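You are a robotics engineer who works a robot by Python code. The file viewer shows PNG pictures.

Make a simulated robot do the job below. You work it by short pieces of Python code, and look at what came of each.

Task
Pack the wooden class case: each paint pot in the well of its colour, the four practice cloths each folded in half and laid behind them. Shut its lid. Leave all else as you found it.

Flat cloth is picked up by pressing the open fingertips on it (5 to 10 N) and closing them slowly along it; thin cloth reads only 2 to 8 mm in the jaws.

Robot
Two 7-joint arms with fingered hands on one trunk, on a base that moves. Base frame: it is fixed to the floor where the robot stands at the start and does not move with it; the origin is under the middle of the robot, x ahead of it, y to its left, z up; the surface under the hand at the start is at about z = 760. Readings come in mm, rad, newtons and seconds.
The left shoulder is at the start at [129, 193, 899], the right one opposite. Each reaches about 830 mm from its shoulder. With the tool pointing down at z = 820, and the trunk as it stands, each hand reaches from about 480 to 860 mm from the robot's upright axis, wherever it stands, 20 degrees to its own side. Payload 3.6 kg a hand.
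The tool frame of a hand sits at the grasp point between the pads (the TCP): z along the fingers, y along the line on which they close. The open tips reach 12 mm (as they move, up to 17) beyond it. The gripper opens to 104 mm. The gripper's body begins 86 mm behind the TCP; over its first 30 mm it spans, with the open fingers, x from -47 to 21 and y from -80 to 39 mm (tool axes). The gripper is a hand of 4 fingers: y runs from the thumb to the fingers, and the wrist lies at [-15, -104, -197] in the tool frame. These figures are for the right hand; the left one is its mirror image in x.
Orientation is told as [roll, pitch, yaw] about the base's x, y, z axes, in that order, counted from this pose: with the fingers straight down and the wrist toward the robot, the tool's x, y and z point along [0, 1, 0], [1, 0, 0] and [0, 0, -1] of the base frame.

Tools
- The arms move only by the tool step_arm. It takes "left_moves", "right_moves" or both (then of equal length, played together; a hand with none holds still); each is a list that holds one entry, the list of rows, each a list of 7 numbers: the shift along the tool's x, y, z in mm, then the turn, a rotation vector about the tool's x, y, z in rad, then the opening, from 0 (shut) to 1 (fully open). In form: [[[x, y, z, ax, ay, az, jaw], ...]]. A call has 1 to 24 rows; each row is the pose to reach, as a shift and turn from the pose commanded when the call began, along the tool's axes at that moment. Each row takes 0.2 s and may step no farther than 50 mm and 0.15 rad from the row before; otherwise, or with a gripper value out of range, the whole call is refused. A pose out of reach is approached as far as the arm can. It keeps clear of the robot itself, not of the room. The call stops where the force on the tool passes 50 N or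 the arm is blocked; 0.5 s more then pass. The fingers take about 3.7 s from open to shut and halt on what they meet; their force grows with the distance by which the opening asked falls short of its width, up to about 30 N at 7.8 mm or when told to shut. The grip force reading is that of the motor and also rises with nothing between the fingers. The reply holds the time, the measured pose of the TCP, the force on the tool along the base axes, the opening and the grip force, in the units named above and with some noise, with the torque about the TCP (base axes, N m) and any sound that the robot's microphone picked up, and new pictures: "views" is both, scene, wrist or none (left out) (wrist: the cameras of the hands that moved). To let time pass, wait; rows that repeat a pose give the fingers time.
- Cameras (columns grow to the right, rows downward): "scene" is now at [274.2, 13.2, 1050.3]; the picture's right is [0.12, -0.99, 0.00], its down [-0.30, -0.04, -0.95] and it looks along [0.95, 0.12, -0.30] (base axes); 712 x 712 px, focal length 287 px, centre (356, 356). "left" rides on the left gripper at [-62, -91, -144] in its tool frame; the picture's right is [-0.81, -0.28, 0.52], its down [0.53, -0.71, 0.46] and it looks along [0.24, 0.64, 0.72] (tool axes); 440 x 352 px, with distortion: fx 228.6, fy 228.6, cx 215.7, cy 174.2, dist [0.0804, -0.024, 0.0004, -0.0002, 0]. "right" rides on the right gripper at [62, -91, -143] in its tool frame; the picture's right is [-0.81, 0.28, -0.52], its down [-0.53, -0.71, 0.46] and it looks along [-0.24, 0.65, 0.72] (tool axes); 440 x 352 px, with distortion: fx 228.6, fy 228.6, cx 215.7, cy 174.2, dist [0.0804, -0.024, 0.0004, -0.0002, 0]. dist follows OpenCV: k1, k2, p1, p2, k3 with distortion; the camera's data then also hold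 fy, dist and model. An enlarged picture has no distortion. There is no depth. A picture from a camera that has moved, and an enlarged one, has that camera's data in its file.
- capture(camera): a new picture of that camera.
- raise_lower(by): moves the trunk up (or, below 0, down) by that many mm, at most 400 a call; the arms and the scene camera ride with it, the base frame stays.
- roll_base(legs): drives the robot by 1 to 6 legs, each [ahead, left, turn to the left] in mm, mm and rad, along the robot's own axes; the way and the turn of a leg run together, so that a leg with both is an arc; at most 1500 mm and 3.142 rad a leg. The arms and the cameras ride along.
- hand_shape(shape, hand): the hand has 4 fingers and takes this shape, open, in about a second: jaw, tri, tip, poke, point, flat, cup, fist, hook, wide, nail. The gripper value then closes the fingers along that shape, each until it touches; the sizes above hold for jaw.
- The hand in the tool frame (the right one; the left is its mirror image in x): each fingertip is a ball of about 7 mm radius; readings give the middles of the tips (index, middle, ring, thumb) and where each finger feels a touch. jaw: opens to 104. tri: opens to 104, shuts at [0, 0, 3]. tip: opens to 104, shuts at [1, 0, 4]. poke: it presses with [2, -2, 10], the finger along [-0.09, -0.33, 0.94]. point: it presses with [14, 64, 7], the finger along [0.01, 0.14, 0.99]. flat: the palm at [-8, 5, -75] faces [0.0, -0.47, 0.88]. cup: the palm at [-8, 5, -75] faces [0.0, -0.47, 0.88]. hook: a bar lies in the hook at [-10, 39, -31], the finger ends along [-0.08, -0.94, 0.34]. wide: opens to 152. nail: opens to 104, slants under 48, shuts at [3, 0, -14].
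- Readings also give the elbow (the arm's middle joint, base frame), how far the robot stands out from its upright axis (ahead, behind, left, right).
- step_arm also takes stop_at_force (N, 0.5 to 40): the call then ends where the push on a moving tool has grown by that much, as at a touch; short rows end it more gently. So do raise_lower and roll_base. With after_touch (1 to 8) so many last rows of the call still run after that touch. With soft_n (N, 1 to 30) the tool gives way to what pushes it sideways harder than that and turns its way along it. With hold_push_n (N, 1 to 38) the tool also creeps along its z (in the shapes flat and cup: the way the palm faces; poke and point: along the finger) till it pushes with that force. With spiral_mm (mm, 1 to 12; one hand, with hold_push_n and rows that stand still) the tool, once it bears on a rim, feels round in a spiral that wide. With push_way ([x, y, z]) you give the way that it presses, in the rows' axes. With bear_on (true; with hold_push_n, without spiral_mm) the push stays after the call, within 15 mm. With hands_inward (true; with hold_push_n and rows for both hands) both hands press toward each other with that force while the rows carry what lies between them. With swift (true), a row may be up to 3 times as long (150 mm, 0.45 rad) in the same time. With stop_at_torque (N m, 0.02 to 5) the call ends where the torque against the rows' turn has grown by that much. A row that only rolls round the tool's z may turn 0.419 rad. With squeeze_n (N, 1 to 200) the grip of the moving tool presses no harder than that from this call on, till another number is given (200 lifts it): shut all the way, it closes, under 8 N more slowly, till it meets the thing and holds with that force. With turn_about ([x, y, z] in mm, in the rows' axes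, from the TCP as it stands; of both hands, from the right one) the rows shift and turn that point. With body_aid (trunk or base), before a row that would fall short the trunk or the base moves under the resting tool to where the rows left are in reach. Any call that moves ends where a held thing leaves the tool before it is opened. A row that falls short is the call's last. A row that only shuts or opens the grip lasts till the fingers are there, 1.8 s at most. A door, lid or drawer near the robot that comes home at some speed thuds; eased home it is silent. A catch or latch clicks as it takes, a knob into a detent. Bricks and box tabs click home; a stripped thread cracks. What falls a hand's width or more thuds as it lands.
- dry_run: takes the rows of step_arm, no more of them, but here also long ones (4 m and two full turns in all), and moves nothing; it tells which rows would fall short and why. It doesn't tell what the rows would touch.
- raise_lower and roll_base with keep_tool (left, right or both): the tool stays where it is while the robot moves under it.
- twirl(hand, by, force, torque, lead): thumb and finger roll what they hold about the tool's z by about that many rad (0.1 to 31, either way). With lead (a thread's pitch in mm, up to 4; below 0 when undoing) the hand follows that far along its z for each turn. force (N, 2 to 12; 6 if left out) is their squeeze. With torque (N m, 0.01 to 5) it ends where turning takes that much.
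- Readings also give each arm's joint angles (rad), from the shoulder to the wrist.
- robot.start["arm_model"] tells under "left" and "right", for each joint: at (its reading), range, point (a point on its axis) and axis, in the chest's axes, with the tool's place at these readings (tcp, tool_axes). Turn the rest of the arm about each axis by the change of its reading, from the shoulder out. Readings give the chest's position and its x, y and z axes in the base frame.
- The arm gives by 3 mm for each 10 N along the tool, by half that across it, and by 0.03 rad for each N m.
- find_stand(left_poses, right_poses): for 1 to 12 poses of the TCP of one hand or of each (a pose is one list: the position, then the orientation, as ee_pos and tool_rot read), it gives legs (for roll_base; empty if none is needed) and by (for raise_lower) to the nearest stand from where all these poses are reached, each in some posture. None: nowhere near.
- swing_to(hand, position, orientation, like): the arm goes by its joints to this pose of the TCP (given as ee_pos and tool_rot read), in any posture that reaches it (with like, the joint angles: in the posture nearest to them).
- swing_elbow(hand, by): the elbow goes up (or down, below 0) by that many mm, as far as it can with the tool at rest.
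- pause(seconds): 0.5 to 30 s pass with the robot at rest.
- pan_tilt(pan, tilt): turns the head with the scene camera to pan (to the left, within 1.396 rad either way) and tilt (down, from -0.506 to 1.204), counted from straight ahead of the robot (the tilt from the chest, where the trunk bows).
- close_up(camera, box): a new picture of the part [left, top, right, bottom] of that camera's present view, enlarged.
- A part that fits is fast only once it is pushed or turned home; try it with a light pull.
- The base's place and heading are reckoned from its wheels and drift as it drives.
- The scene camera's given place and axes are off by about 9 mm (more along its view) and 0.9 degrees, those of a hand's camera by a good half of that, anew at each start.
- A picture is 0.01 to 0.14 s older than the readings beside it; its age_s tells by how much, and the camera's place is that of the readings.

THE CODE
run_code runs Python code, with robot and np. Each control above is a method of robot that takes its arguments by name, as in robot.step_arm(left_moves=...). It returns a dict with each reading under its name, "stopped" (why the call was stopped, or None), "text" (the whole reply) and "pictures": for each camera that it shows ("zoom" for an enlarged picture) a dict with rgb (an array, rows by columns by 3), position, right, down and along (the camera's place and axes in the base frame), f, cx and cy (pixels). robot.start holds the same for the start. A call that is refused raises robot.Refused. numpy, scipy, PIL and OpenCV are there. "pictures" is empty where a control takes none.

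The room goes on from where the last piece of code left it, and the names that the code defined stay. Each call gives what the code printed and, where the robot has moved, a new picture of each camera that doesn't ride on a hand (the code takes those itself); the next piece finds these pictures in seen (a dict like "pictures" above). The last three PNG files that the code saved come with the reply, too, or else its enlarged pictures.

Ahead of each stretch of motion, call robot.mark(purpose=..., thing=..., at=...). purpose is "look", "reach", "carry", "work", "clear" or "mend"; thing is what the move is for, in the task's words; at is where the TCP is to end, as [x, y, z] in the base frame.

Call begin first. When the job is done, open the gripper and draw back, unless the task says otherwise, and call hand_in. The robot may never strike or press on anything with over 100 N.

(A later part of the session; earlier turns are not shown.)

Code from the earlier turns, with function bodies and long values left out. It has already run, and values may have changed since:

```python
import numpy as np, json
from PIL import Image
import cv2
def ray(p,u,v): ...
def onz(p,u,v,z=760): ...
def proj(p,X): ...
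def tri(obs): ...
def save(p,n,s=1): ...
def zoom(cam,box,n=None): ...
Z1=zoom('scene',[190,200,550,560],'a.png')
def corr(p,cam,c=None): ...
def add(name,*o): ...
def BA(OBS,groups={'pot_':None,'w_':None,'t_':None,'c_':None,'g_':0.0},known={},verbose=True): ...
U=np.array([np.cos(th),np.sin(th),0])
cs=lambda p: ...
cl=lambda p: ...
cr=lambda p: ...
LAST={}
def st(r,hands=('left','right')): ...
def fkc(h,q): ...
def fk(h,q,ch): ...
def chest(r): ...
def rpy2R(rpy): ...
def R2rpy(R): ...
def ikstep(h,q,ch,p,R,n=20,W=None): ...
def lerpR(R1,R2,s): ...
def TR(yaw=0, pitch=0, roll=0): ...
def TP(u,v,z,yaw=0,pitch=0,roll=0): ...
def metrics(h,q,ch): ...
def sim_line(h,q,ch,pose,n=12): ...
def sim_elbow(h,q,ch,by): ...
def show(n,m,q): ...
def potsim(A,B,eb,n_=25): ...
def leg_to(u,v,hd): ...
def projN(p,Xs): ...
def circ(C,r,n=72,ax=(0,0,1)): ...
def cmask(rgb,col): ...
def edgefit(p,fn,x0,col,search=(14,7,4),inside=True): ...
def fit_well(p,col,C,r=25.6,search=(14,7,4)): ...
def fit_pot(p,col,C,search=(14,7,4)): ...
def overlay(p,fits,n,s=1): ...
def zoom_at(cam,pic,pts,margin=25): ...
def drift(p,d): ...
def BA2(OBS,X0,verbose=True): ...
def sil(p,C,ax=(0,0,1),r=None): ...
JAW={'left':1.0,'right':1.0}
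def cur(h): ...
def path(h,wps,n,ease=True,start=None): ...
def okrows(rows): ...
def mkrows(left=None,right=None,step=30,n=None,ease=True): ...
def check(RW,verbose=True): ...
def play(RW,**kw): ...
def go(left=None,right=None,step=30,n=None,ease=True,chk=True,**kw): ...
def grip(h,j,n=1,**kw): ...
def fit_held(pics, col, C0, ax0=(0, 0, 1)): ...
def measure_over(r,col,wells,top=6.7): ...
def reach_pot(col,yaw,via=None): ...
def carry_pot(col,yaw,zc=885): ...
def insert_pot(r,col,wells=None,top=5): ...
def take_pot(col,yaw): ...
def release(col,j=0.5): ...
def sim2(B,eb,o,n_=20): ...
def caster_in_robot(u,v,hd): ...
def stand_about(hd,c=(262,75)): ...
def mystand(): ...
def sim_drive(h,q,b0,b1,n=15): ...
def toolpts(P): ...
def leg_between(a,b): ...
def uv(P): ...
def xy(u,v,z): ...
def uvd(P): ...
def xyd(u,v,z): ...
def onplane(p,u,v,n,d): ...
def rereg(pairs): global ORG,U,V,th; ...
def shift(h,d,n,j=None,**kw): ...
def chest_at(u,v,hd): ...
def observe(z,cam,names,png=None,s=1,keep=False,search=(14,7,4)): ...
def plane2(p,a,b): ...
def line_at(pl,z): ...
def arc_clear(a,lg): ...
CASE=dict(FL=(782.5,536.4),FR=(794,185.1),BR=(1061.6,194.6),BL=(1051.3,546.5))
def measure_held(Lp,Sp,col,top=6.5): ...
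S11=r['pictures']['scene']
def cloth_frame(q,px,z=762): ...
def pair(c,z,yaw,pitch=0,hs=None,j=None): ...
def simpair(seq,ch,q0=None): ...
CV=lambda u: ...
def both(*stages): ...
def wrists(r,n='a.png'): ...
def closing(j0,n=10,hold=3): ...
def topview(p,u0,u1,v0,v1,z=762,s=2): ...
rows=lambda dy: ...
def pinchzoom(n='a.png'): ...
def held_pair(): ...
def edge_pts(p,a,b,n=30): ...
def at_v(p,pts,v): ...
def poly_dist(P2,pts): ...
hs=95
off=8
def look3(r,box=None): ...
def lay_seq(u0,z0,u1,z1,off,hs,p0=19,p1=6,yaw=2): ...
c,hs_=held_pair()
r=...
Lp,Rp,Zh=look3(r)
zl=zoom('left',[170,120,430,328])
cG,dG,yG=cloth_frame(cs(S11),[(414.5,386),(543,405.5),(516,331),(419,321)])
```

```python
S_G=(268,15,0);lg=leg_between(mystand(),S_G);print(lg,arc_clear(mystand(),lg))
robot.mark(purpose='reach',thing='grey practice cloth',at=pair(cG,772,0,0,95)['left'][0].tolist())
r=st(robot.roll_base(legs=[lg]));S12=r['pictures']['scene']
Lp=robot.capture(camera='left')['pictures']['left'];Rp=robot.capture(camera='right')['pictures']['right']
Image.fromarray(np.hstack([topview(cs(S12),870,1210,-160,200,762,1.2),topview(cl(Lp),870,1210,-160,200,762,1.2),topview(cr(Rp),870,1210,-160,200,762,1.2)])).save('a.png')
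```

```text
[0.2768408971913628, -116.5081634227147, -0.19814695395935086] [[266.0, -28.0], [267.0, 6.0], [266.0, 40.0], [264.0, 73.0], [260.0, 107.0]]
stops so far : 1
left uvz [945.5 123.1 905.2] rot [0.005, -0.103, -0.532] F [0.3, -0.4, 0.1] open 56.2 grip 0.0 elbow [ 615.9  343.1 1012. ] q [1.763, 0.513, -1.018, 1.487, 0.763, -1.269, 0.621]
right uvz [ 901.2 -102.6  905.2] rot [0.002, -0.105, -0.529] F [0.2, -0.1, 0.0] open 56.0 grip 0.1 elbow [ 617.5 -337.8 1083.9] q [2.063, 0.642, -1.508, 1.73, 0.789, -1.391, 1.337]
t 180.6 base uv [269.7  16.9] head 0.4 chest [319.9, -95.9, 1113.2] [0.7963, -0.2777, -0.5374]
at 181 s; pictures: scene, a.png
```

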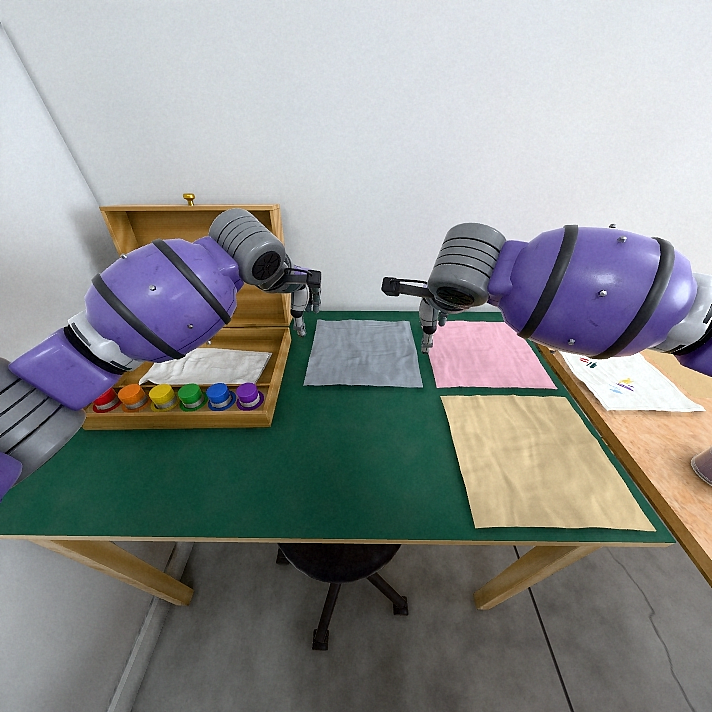

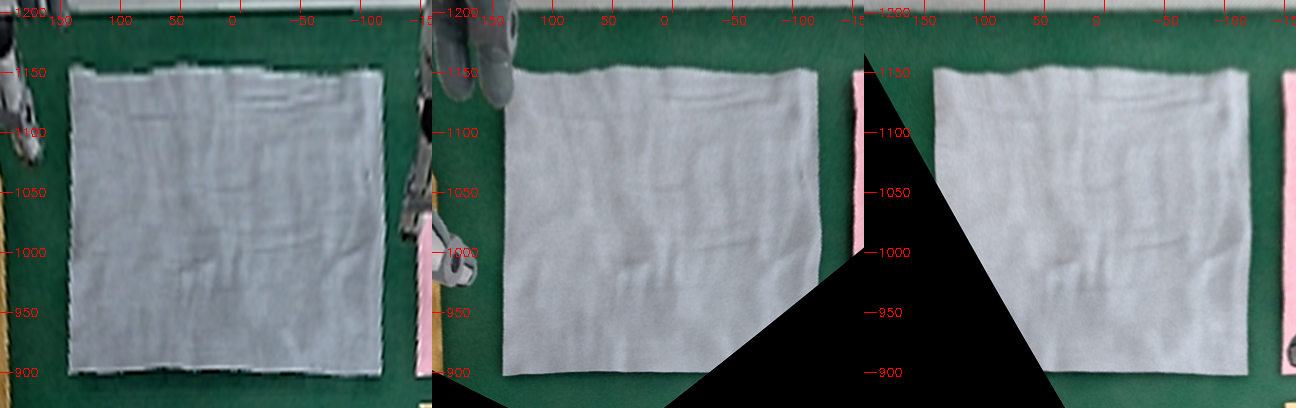

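```python
def press_cloth(c,yaw,name,hs=95,j=.55,via=None):
    fin=pair(c,781,yaw,0,hs,j);fin['right']=pair(c,781,yaw,-0.8,hs,j)['right']
    robot.mark(purpose='reach',thing=name+' practice cloth',at=(fin['left'][0]-[0,0,9]).tolist())
    go(**both(*(via or []),pair(np.array(c[:2])-[8,0],825,yaw,1,hs,j),fin),step=20)
    robot.mark(purpose='work',thing=name+' practice cloth (pinch)',at=(fin['left'][0]-[0,0,9]).tolist())
    r=grip(['left','right'],j,6,hold_push_n=7,views='both')
    for h in('left','right'):
        T=uvd(r[h+'_ft_torque']);F=r[h+'_wrist_force'][2];print(h,'centre of pressure u',round(-T[1]/F*1000,1),'v',round(T[0]/F*1000,1),r[h+'_fingertips'])
    return r
r=press_cloth((1022.5,10.5),0,'grey');wrists(r)
```

```text
left[10]     wall   237 tab   113 lim 0.49@2 err 0.0 elbow [ 646.  215. 1008.] [1.79, 0.09, -1.07, 0.59, 0.69, -0.94, 0.53]
right[10]    wall   685 tab   120 lim 0.58@2 err 0.0 elbow [ 654. -200. 1032.] [1.9, 0.18, -1.49, 0.63, 1.05, -0.86, 0.62]
dry: ['every row is in reach']
left joints allow a turn about the tool's z of : [0.349, -0.349]
right joints allow a turn about the tool's z of : [0.349, -0.349]
stops so far : 1
left uvz [1022.2  104.3  780.9] rot [0.0, -0.002, -0.344] F [0.1, -0.2, 0.1] open 56.2 grip 0.1 elbow [ 645.7  214.7 1006. ] q [1.778, 0.093, -1.049, 0.604, 0.67, -0.949, 0.522]
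right uvz [1022.6  -85.7  780.8] rot [0.002, 0.012, -0.34] F [0.1, 0.2, 0.2] open 56.0 grip 0.2 elbow [ 653.9 -201.7 1030. ] q [1.897, 0.178, -1.47, 0.628, 1.033, -0.86, 0.613]
t 182.9 base uv [269.7  16.5] head 0.4 chest [319.6, -96.9, 1112.9] [0.7962, -0.2776, -0.5377]
left_mean force : [0.3, 0.03, 3.48]
right_mean force : [0.17, -0.15, 3.19]
left joints allow a turn about the tool's z of : [0.349, -0.349]
right joints allow a turn about the tool's z of : [0.349, -0.349]
stops so far : 1
left uvz [1022.6  104.5  772.2] rot [0.002, -0.005, -0.342] F [0.1, 1.1, 7.6] open 56.2 grip 0.0 elbow [ 645.3  207.1 1004. ] q [1.775, 0.07, -1.045, 0.55, 0.665, -0.913, 0.51]
right uvz [1023.2  -85.4  772.3] rot [0.002, 0.002, -0.342] F [-0.6, -0.5, 7.0] open 56.4 grip 0.1 elbow [ 653.2 -196.7 1025. ] q [1.88, 0.162, -1.468, 0.595, 1.023, -0.831, 0.607]
t 184.6 base uv [269.7  16.5] head 0.4 chest [318.2, -96.3, 1113.1] [0.7969, -0.2778, -0.5365]
left centre of pressure u -1.1 v 10.8 [[-6.3, 35.4, 4.7], [11.8, 35.6, 4.3], [28.2, 36.6, -0.2], [0.1, -37.1, 2.7]]
right centre of pressure u 27.7 v -5.3 [[6.0, 34.8, 4.2], [-11.2, 34.9, 3.4], [-27.8, 36.5, -0.9], [-0.2, -37.0, 3.1]]
at 185 s; pictures: scene, a.png
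```

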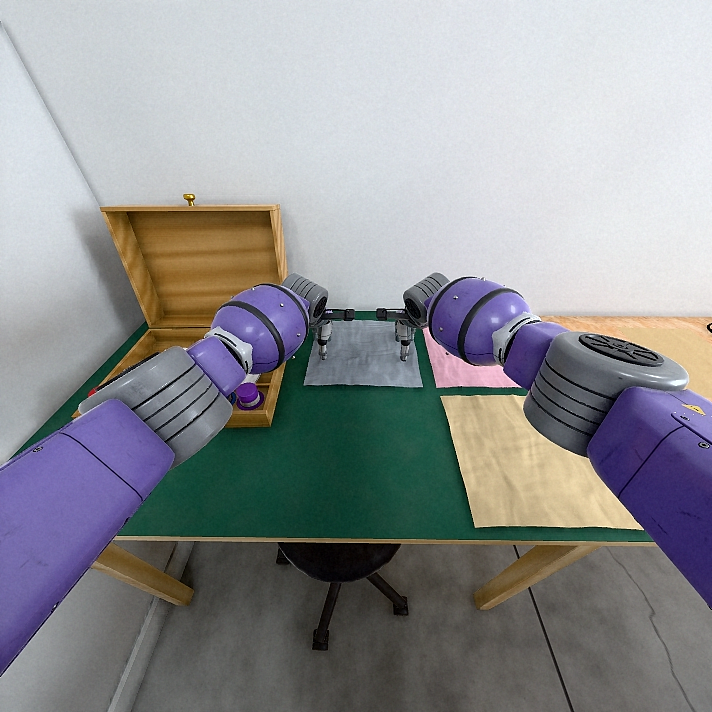

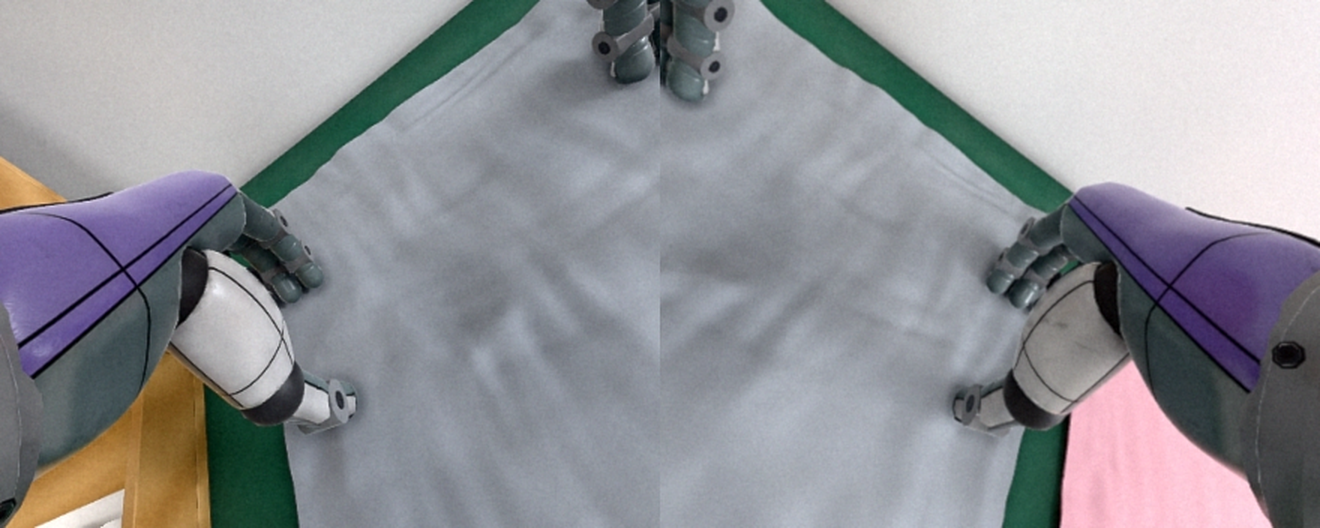

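```python
def shut_cloth(r):
    RW={}
    for h in('left','right'):
        T=uvd(r[h+'_ft_torque']);cu=-T[1]/max(r[h+'_wrist_force'][2],3)*1000;ax_=-np.clip(cu,-30,30)/28*0.008
        RW[h]=np.array([[0,0,0,ax_,0,0,JAW[h]]]+[[0,0,0,ax_,0,0,0]]*9,float)
    r=play(RW,hold_push_n=6,squeeze_n=22,views='both');print(r['left_fingertips'],r['right_fingertips']);pinchzoom('a.png');return r
r=shut_cloth(r)
Zh=zoom('scene',[280,280,450,450],'b.png')
```

```text
STOPPED: stopped in row 5 (left hand): the held thing left the tool; the commanded pose is now the measured one
left_mean force : [2.54, -2.1, 5.72]
right_mean force : [0.2, -0.84, 6.33]
left joints allow a turn about the tool's z of : [0.349, -0.349]
right joints allow a turn about the tool's z of : [0.349, -0.349]
stops so far : 1
stopped in row 5 (left hand) : the held thing left the tool; the commanded pose is now the measured one
left uvz [1025.1  105.4  772.6] rot [0.0, -0.014, -0.342] F [2.8, -1.1, 4.6] open 0.0 grip 0.1 elbow [ 644.6  209.  1004. ] q [1.773, 0.073, -1.044, 0.555, 0.661, -0.906, 0.51]
right uvz [1023.6  -85.6  771. ] rot [0.005, 0.002, -0.344] F [1.8, 1.4, 2.1] open 4.8 grip 21.7 elbow [ 652.6 -198.  1024. ] q [1.878, 0.168, -1.464, 0.606, 1.018, -0.831, 0.616]
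t 189.5 base uv [269.7  16.5] head 0.4 chest [319.3, -96.6, 1112.9] [0.7963, -0.2775, -0.5374]
[[-6.8, 8.0, 4.2], [11.0, 13.6, 4.1], [26.6, 3.5, -0.2], [2.2, -1.7, 2.9]] [[2.0, 2.8, 1.3], [-11.2, 11.3, 2.1], [-28.6, 7.3, 0.7], [-6.0, 3.8, -2.9]]
at 191 s; pictures: scene, a.png, b.png
```

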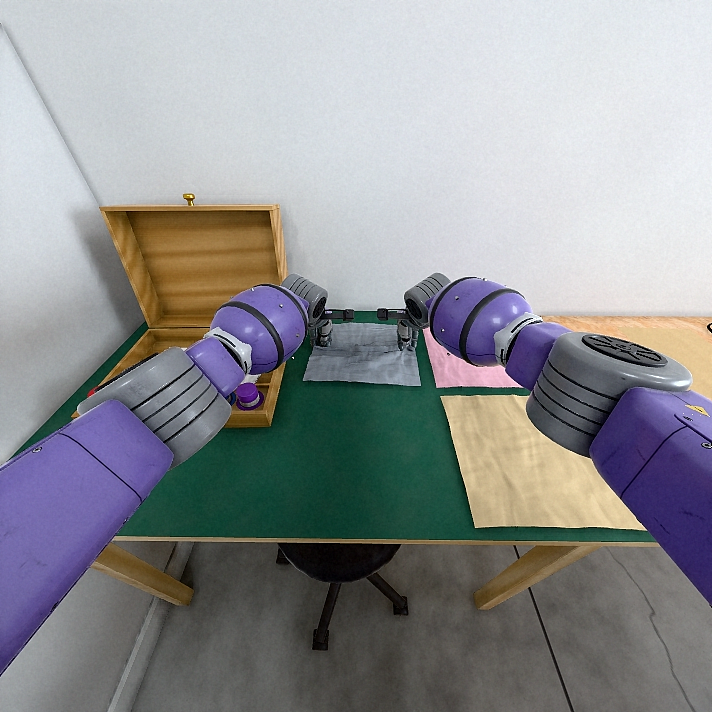

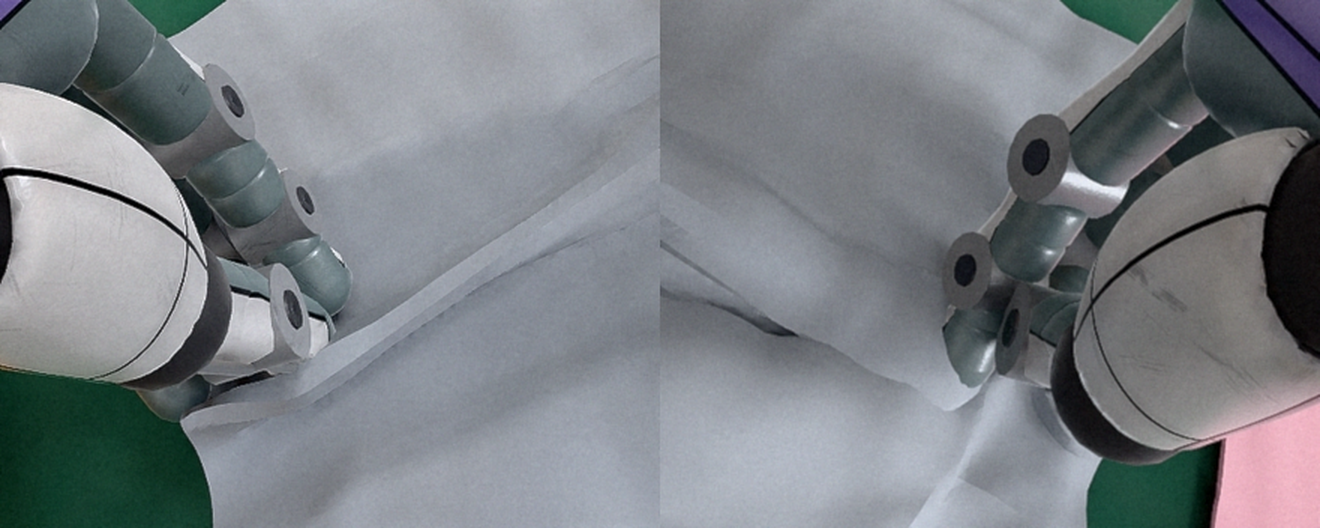

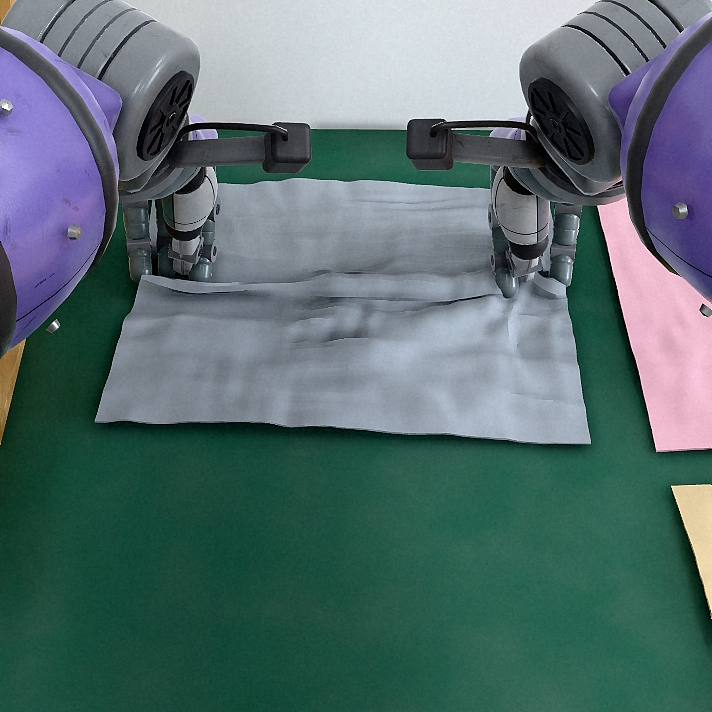

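```python
robot.mark(purpose='mend',thing='grey practice cloth',at=xy(1019,105,783).tolist())
r=go(left=[(*TP(1024,105,778,0,0),.15),(*TP(1019,105,785,0,0),.42)],right=[(*TP(1022,-85,775,0,0),.25),(*TP(1015,-85,785,0,-.3),.42)],n=7,chk=False,views='both')
Lp,Rp=r['pictures']['left'],r['pictures']['right'];Zh=zoom('scene',[280,280,450,450],'b.png');pinchzoom('a.png')
Image.fromarray(np.hstack([topview(cs(Zh),880,1170,-140,160,762,2),topview(cl(Lp),880,1170,-140,160,762,2)])).save('c.png')
```

```text
left joints allow a turn about the tool's z of : [0.349, -0.524]
right joints allow a turn about the tool's z of : [0.524, -0.524]
stops so far : 1
left uvz [1018.6  104.8  782.8] rot [0.002, 0.009, -0.342] F [0.3, -0.5, -0.2] open 41.0 grip 0.2 elbow [ 644.4  218.4 1004. ] q [1.773, 0.105, -1.04, 0.637, 0.661, -0.979, 0.532]
right uvz [1015.4  -86.   784.9] rot [0.004, 0.003, -0.344] F [0.2, 0.1, 0.1] open 41.6 grip 0.0 elbow [ 651.7 -219.5 1030. ] q [1.894, 0.237, -1.471, 0.756, 0.979, -0.89, 0.698]
t 192.6 base uv [269.7  16.5] head 0.4 chest [319.5, -96.8, 1112.9] [0.7962, -0.2776, -0.5376]
at 193 s; pictures: scene, b.png, a.png, c.png
```

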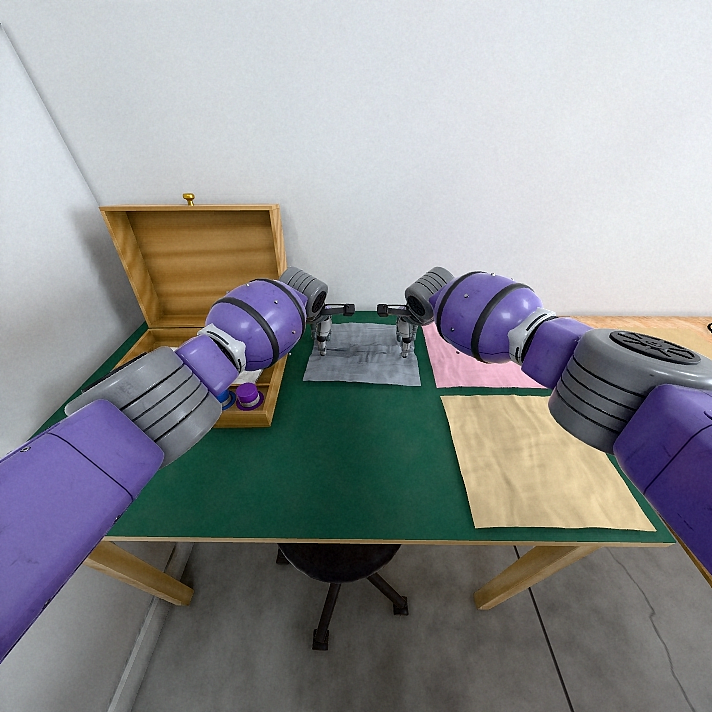

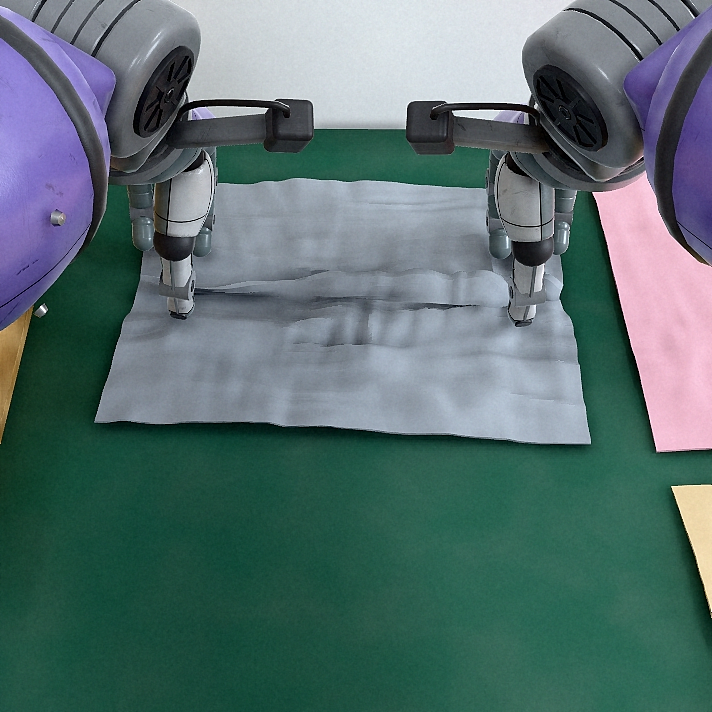

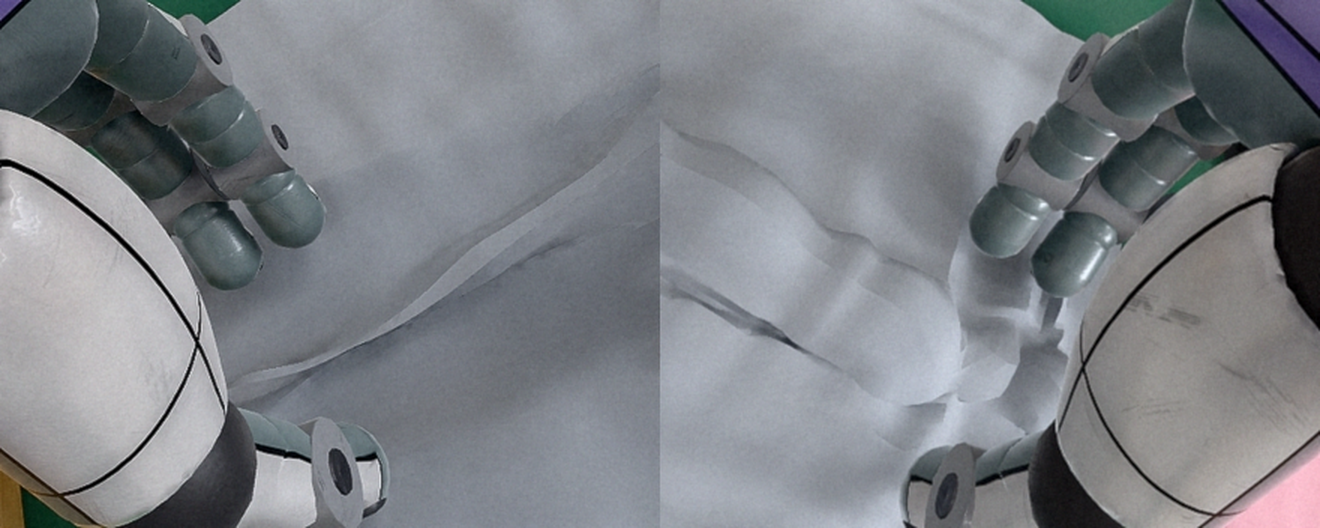

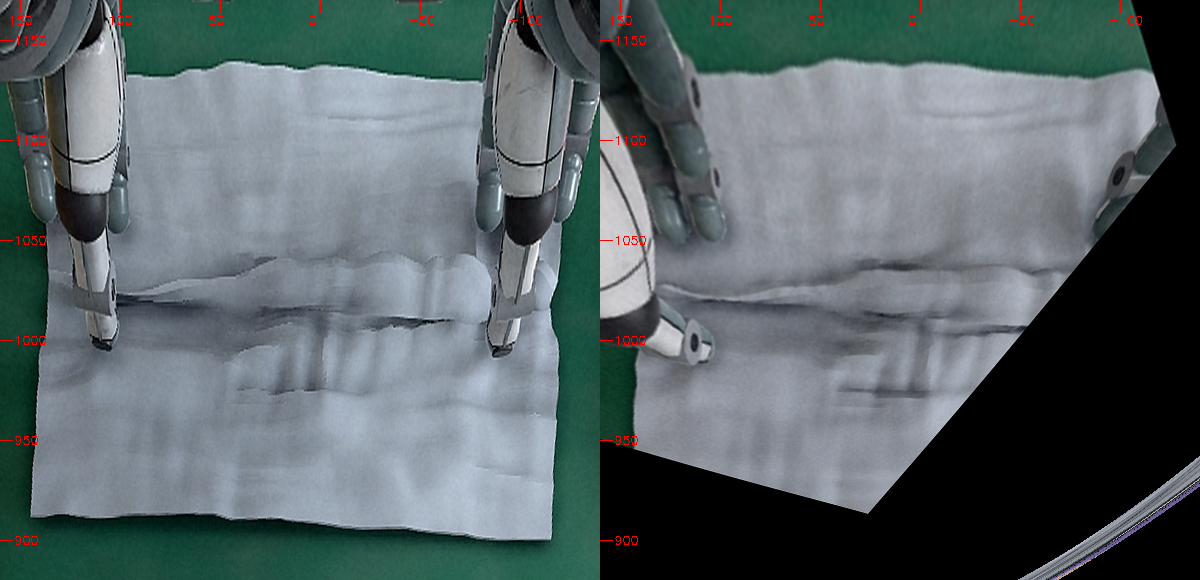

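```python
r=go(left=[(*TP(1020,105,776,0,0.3),.42)],right=[(*TP(1015,-85,776,0,0),.42)],n=2,chk=False)
rows=np.array([[0,0,0,0,0,0,.42]]*4+[[0,0,0,0,0,0,0]]*10,float)
r=play({'left':rows,'right':rows},hold_push_n=4,squeeze_n=6,views='both');print(r['left_fingertips'],r['right_fingertips']);pinchzoom('a.png')
Zh=zoom('scene',[280,280,450,450],'b.png')
```

```text
left joints allow a turn about the tool's z of : [0.349, -0.349]
right joints allow a turn about the tool's z of : [0.524, -0.349]
stops so far : 1
left uvz [1019.5  104.9  775.9] rot [0.002, -0.009, -0.342] F [0.2, -0.1, -0.1] open 43.2 grip 0.1 elbow [642.8 220.  999. ] q [1.756, 0.11, -1.044, 0.648, 0.642, -0.953, 0.548]
right uvz [1014.9  -85.3  775.2] rot [-0.005, 0.004, -0.346] F [0.2, 0.1, 0.1] open 41.8 grip 0.1 elbow [ 651.3 -215.4 1025. ] q [1.88, 0.223, -1.475, 0.733, 0.967, -0.878, 0.698]
t 193.4 base uv [269.7  16.5] head 0.4 chest [319.5, -96.8, 1112.9] [0.7962, -0.2776, -0.5376]
left_mean force : [-0.76, -0.06, 3.67]
left_touch : [None, None, None, [-3.7, -14.4, 11.9]]
right_mean force : [1.2, -0.43, 3.58]
left joints allow a turn about the tool's z of : [0.349, -0.349]
right joints allow a turn about the tool's z of : [0.524, -0.349]
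stops so far : 1
left uvz [1019.3  104.7  772.8] rot [0.002, -0.009, -0.342] F [-2.0, 0.4, 3.3] open 0.0 grip 5.6 elbow [642.8 216.8 999. ] q [1.756, 0.099, -1.04, 0.623, 0.642, -0.941, 0.539]
right uvz [1014.9  -85.   772.1] rot [-0.005, 0.0, -0.344] F [1.1, -0.5, 5.5] open 0.6 grip 5.5 elbow [ 650.7 -213.5 1023. ] q [1.871, 0.216, -1.471, 0.719, 0.962, -0.867, 0.695]
t 199.6 base uv [269.7  16.5] head 0.4 chest [318.7, -96.6, 1113.0] [0.7966, -0.2777, -0.5369]
[[-6.3, 4.3, 4.1], [11.9, 2.9, 4.2], [26.5, -0.8, -0.5], [0.4, -10.4, 3.6]] [[6.0, 5.3, 3.0], [-11.3, -1.0, 3.6], [-28.0, -0.3, -0.4], [1.6, -9.6, 1.9]]
at 200 s; pictures: scene, a.png, b.png
```

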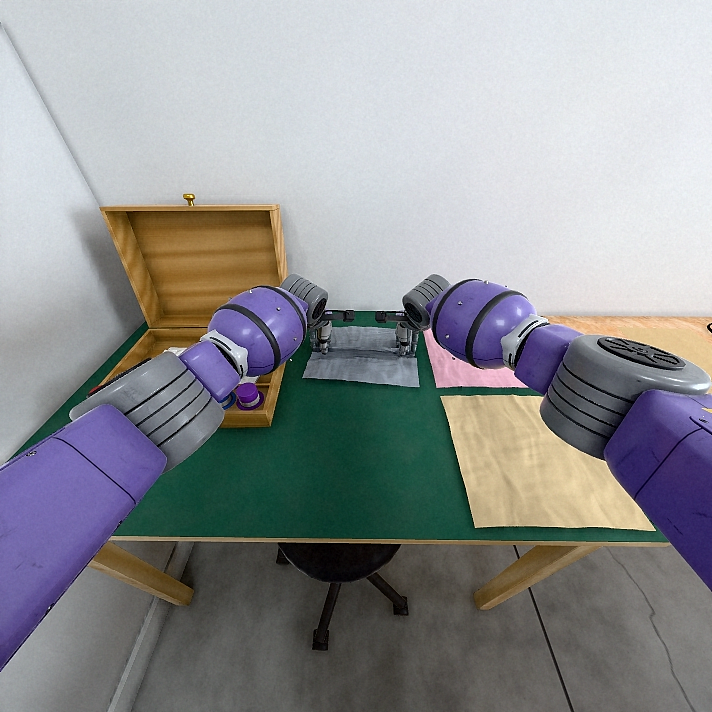

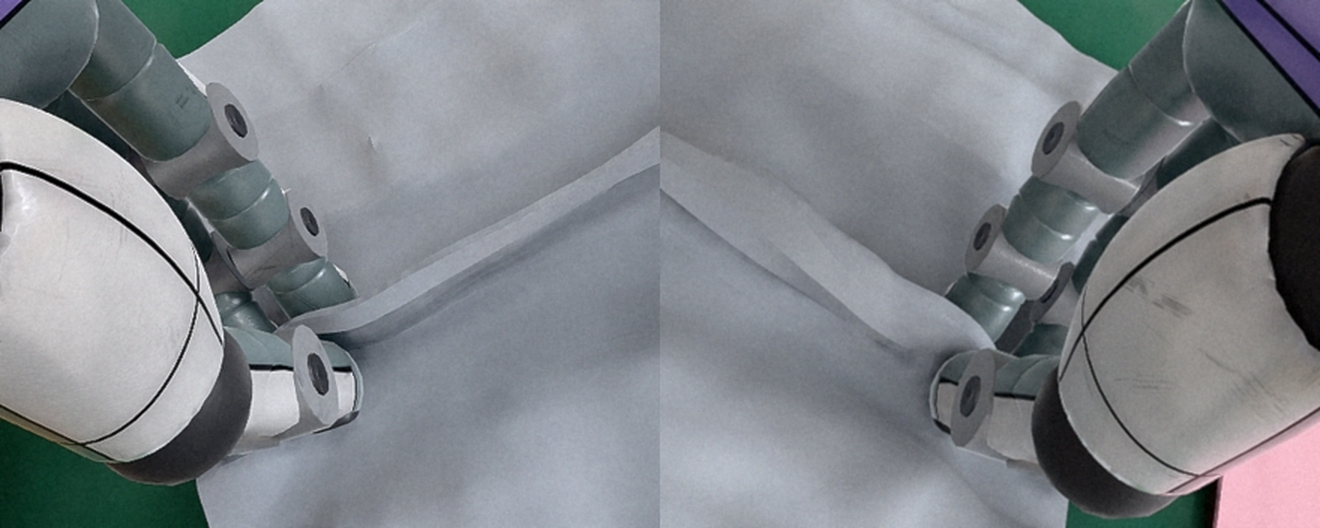

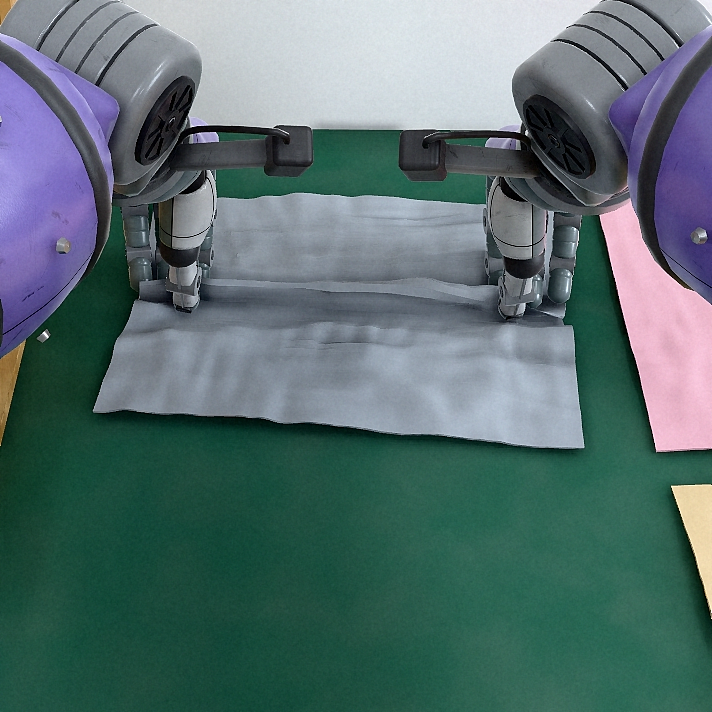

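```python
def lift_cloth(name,back=80,z=950):
    c,hs=held_pair();print(c,hs)
    robot.mark(purpose='work',thing=name+' practice cloth (fold)',at=pair(c-[back,0,0],z,0,13,hs)['left'][0].tolist())
    r=go(**both(pair(c,800,0,0,hs-1.5,0),pair(c-[back*.08,0,0],865,0,5,hs-2,0),pair(c-[back*.4,0,0],920,0,10,hs-2,0),pair(c-[back,0,0],z,0,13,hs-2,0)),n=16,squeeze_n=14,views='both')
    print(r['left_fingertips'],r['right_fingertips']);wrists(r);return r
r=lift_cloth('grey',back=85,z=965)
Zh=zoom('scene',[260,230,480,450],'b.png')
```

```text
[1017.1    9.9  772.5] 94.863955220094
left[16]     wall   241 tab   109 lim 0.51@2 err 0.1 elbow [ 624.  329. 1020.] [1.8, 0.47, -0.98, 1.65, 0.56, -1.48, 0.89]
right[16]    wall   688 tab   117 lim 0.62@2 err 0.1 elbow [ 621. -333. 1098.] [2.11, 0.62, -1.43, 1.68, 0.79, -1.27, 1.13]
dry: ['every row is in reach']
left joints allow a turn about the tool's z of : [1.92, -1.92]
right joints allow a turn about the tool's z of : [1.92, -1.92]
stops so far : 1
left uvz [932.6 104.1 962.9] rot [-0.003, -0.222, -0.34] F [0.4, -0.5, -0.3] open 0.0 grip 13.9 elbow [ 624.4  328.1 1016. ] q [1.782, 0.463, -0.963, 1.651, 0.55, -1.484, 0.878]
right uvz [933.1 -83.5 962.7] rot [0.0, -0.218, -0.34] F [0.2, 0.3, -0.2] open 0.6 grip 13.8 elbow [ 621.8 -332.1 1096. ] q [2.098, 0.62, -1.419, 1.669, 0.789, -1.278, 1.117]
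t 203.3 base uv [269.7  16.5] head 0.4 chest [319.6, -96.8, 1112.8] [0.7961, -0.2776, -0.5378]
[[-5.7, 4.4, 4.5], [11.0, 1.6, 4.9], [26.5, -0.8, -0.5], [0.4, -10.4, 3.6]] [[6.9, 5.1, 2.9], [-11.0, -1.5, 2.7], [-28.0, -0.3, -0.4], [1.1, -8.6, 0.5]]
at 204 s; pictures: scene, a.png, b.png
```

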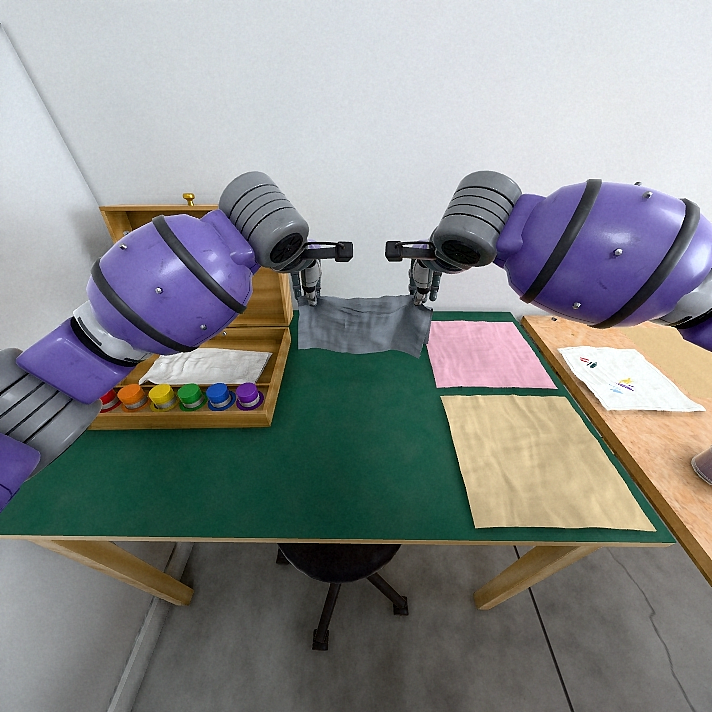

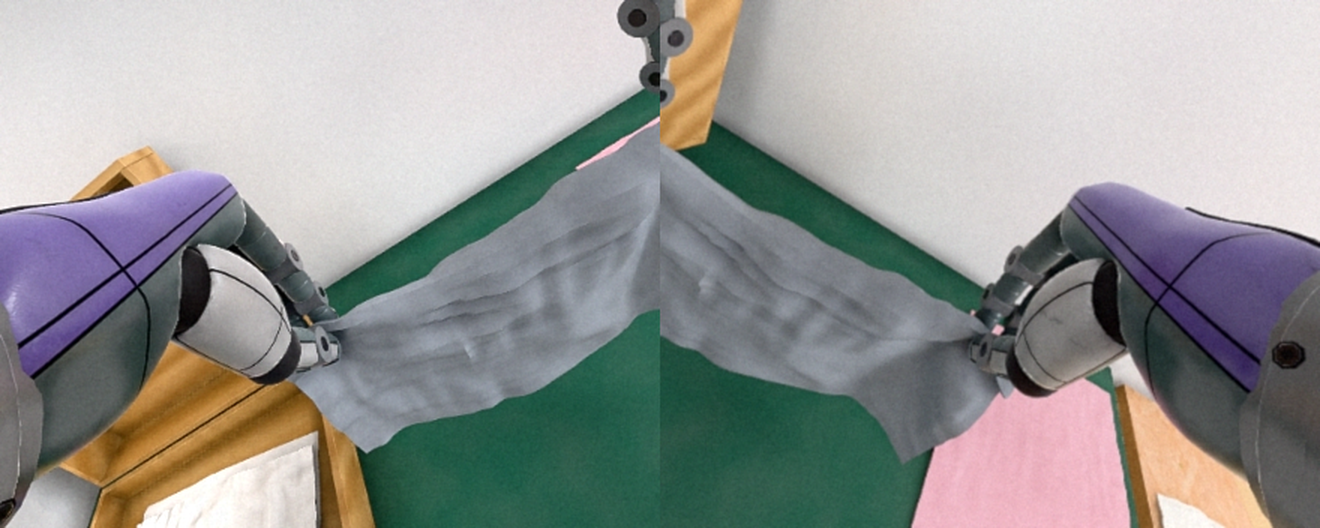

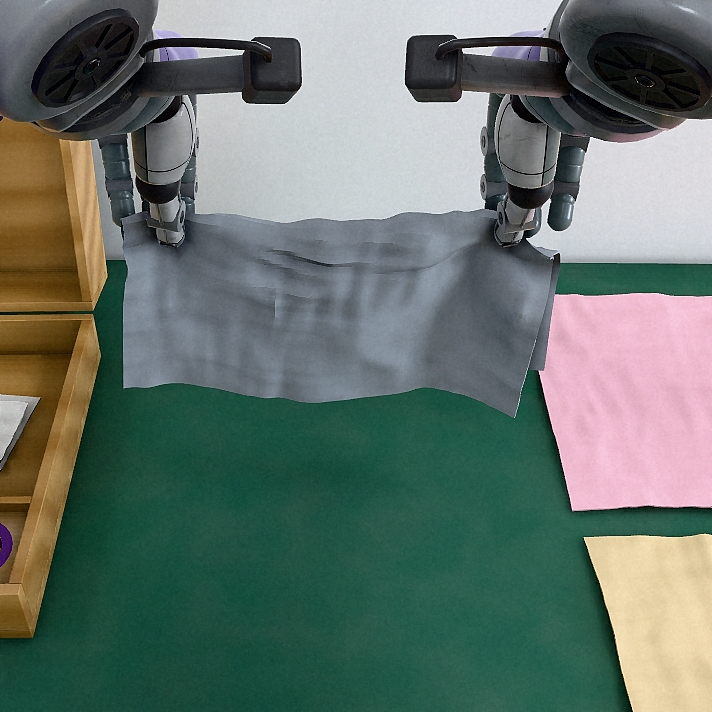

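```python
print('nearL',uv(tri([(cs(Zh),123,388),(cl(r['pictures']['left']),367/1.5,454/1.5)])[0]),'nearR',uv(tri([(cs(Zh),514,417),(cr(r['pictures']['right']),(903-660)/1.5,463/1.5)])[0]))
S_C=(257,132,11);lg=leg_between(mystand(),S_C);print(lg,arc_clear(mystand(),lg))
robot.mark(purpose='carry',thing='grey practice cloth',at=pair((912,CV(912)),802,2,5,93)['left'][0].tolist())
r=st(robot.roll_base(legs=[lg]));Sx=r['pictures']['scene']
def case_overlay(Sx,n='a.png'):
    z=zoom_at('scene',Sx,[xy(790,190,799),xy(790,540,799),xy(1060,540,799),xy(1060,190,799)],15);im=z['rgb'].copy()
    for k,a in CASE.items():
        P=proj(cs(z),xy(*a,799));cv2.circle(im,tuple(np.round(P).astype(int)),4,(255,0,255),1);print(k,P)
    Image.fromarray(im).save(n);return z
Zc=case_overlay(Sx)
```

```text
nearL [922.3 145.7 842.2] nearR [ 912.4 -102.8  829.9]
[-1.233169151661242, 116.33010682399018, 0.1858392637600254] [[262.0, 71.0], [265.0, 38.0], [266.0, 5.0], [265.0, -28.0], [264.0, -62.0]]
stops so far : 1
left uvz [896.2 332.9 962.5] rot [-0.004, -0.222, -0.164] F [0.3, -0.2, -0.3] open 0.0 grip 13.5 elbow [ 552.9  499.  1016. ] q [1.782, 0.461, -0.963, 1.649, 0.55, -1.484, 0.878]
right uvz [929.3 148.7 962.7] rot [-0.002, -0.225, -0.164] F [0.3, 0.1, -0.2] open 0.6 grip 14.5 elbow [ 665.9 -151.8 1095. ] q [2.096, 0.621, -1.419, 1.674, 0.78, -1.276, 1.122]
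t 206.5 base uv [255.1 128.7] head 10.7 chest [350.3, 25.4, 1112.8] [0.8323, -0.1345, -0.5378]
FL [ 48.7 442.6]
FR [627.1 515.5]
BR [657.2 242.5]
BL [226.4 202.2]
at 207 s; pictures: scene, a.png
```

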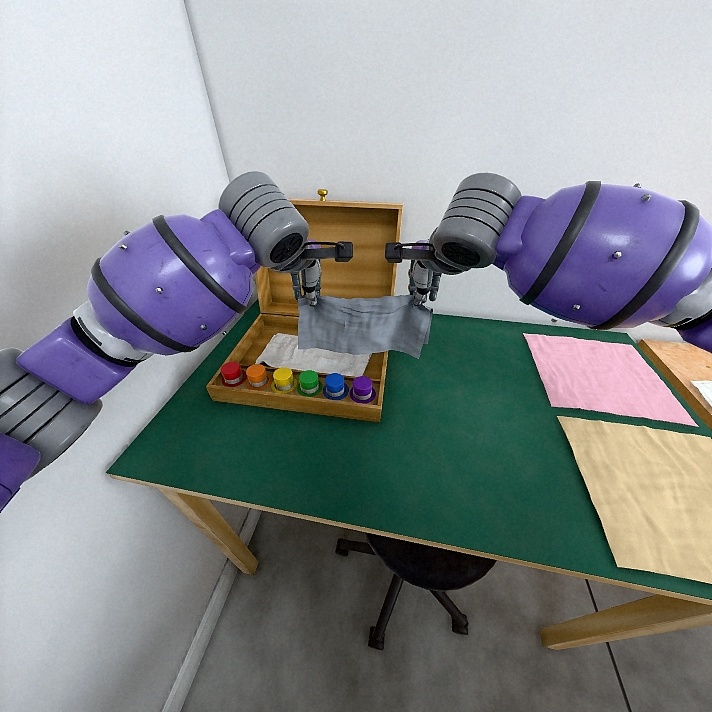

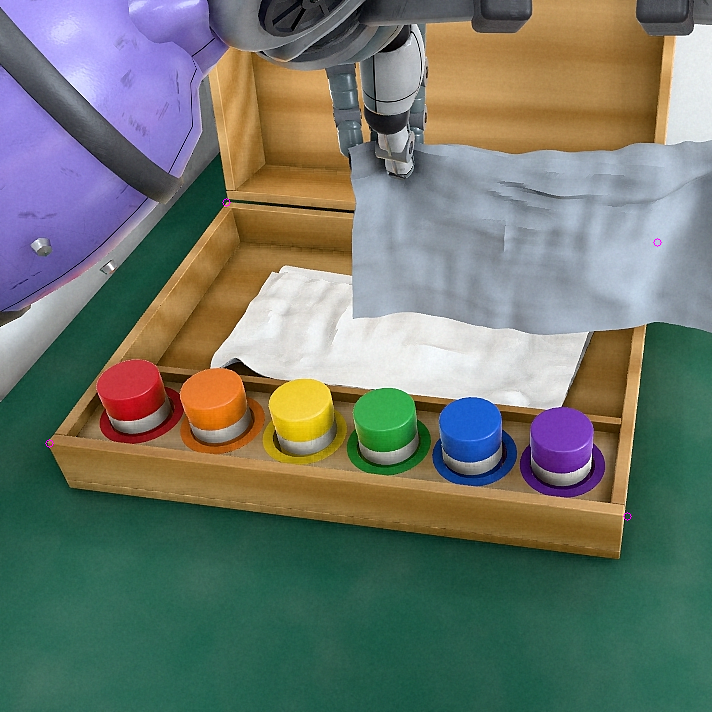

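```python
def lay_seq(u0,z0,u1,z1,off,hs,p0=19,p1=6,yaw=2):
    out=[]
    for fu,fz in((.04,.10),(.16,.21),(.44,.47),(.72,.73),(1,1)):
        u_=u0+(u1-u0)*fu;out.append(pair((u_,CV(u_)+off),z0+(z1-z0)*fz,yaw,p0+(p1-p0)*fu,hs,0))
    return out
c,hs=held_pair();off=-2
r=go(**both(pair((975,322),962,5,17,hs,0),pair((1018,CV(1018)+off),945,2,19,hs,0),pair((1025,CV(1025)+off),916,2,19,hs,0)),n=14)
r=go(**both(*lay_seq(1025,916,914,803,off,hs)),n=15,views='both')
Lp,Rp,Zh=look3(r)
```

```text
left[14]     wall    59 tab   143 lim 0.55@6 err 0.0 elbow [ 571.  477. 1032.] [1.84, 0.37, -0.91, 0.81, 0.82, -0.79, 0.2]
right[14]    wall   337 tab   193 lim 0.41@2 err 0.0 elbow [ 672.   38. 1076.] [2.05, 0.01, -1.49, 0.76, 0.58, -1.02, 1.17]
dry: ['every row is in reach']
left joints allow a turn about the tool's z of : [0.349, -1.047]
right joints allow a turn about the tool's z of : [0.349, -0.698]
stops so far : 1
left uvz [1021.5  461.   916.5] rot [0.0, -0.33, -0.307] F [0.1, -0.2, 0.0] open 0.0 grip 14.2 elbow [ 571.2  474.7 1031. ] q [1.833, 0.363, -0.873, 0.81, 0.796, -0.798, 0.185]
right uvz [1028.3  273.7  916.2] rot [0.002, -0.332, -0.309] F [0.4, 0.1, -0.3] open 0.6 grip 14.2 elbow [ 671.5   38.1 1074. ] q [2.035, 0.003, -1.464, 0.761, 0.562, -1.028, 1.157]
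t 210.9 base uv [255.1 129. ] head 10.7 chest [350.1, 25.3, 1113.6] [0.8328, -0.1343, -0.537]
left[15]     wall    39 tab   100 lim 0.77@2 err 0.1 elbow [504. 531. 968.] [1.55, 0.6, -0.91, 1.28, 0.75, -0.99, 0.41]
right[15]    wall   337 tab   123 lim 0.41@2 err 0.1 elbow [ 671.  -10. 1019.] [1.86, 0.16, -1.51, 1.2, 0.58, -1.26, 1.34]
dry: ['every row is in reach']
left joints allow a turn about the tool's z of : [1.047, -1.222]
right joints allow a turn about the tool's z of : [0.873, -1.571]
stops so far : 1
left uvz [910.6 456.7 801.8] rot [-0.003, -0.108, -0.305] F [0.4, -0.4, -0.1] open 0.0 grip 14.6 elbow [503.9 532.5 968. ] q [1.555, 0.606, -0.927, 1.288, 0.756, -0.983, 0.422]
right uvz [917.3 269.9 803.2] rot [-0.005, -0.103, -0.309] F [0.3, 0.1, -0.3] open 0.6 grip 14.2 elbow [ 672.1   -8.4 1023. ] q [1.88, 0.152, -1.534, 1.197, 0.6, -1.253, 1.356]
t 214.6 base uv [255.1 129.1] head 10.7 chest [350.2, 25.3, 1112.8] [0.8324, -0.1343, -0.5377]
at 215 s; pictures: scene, a.png, b.png
```

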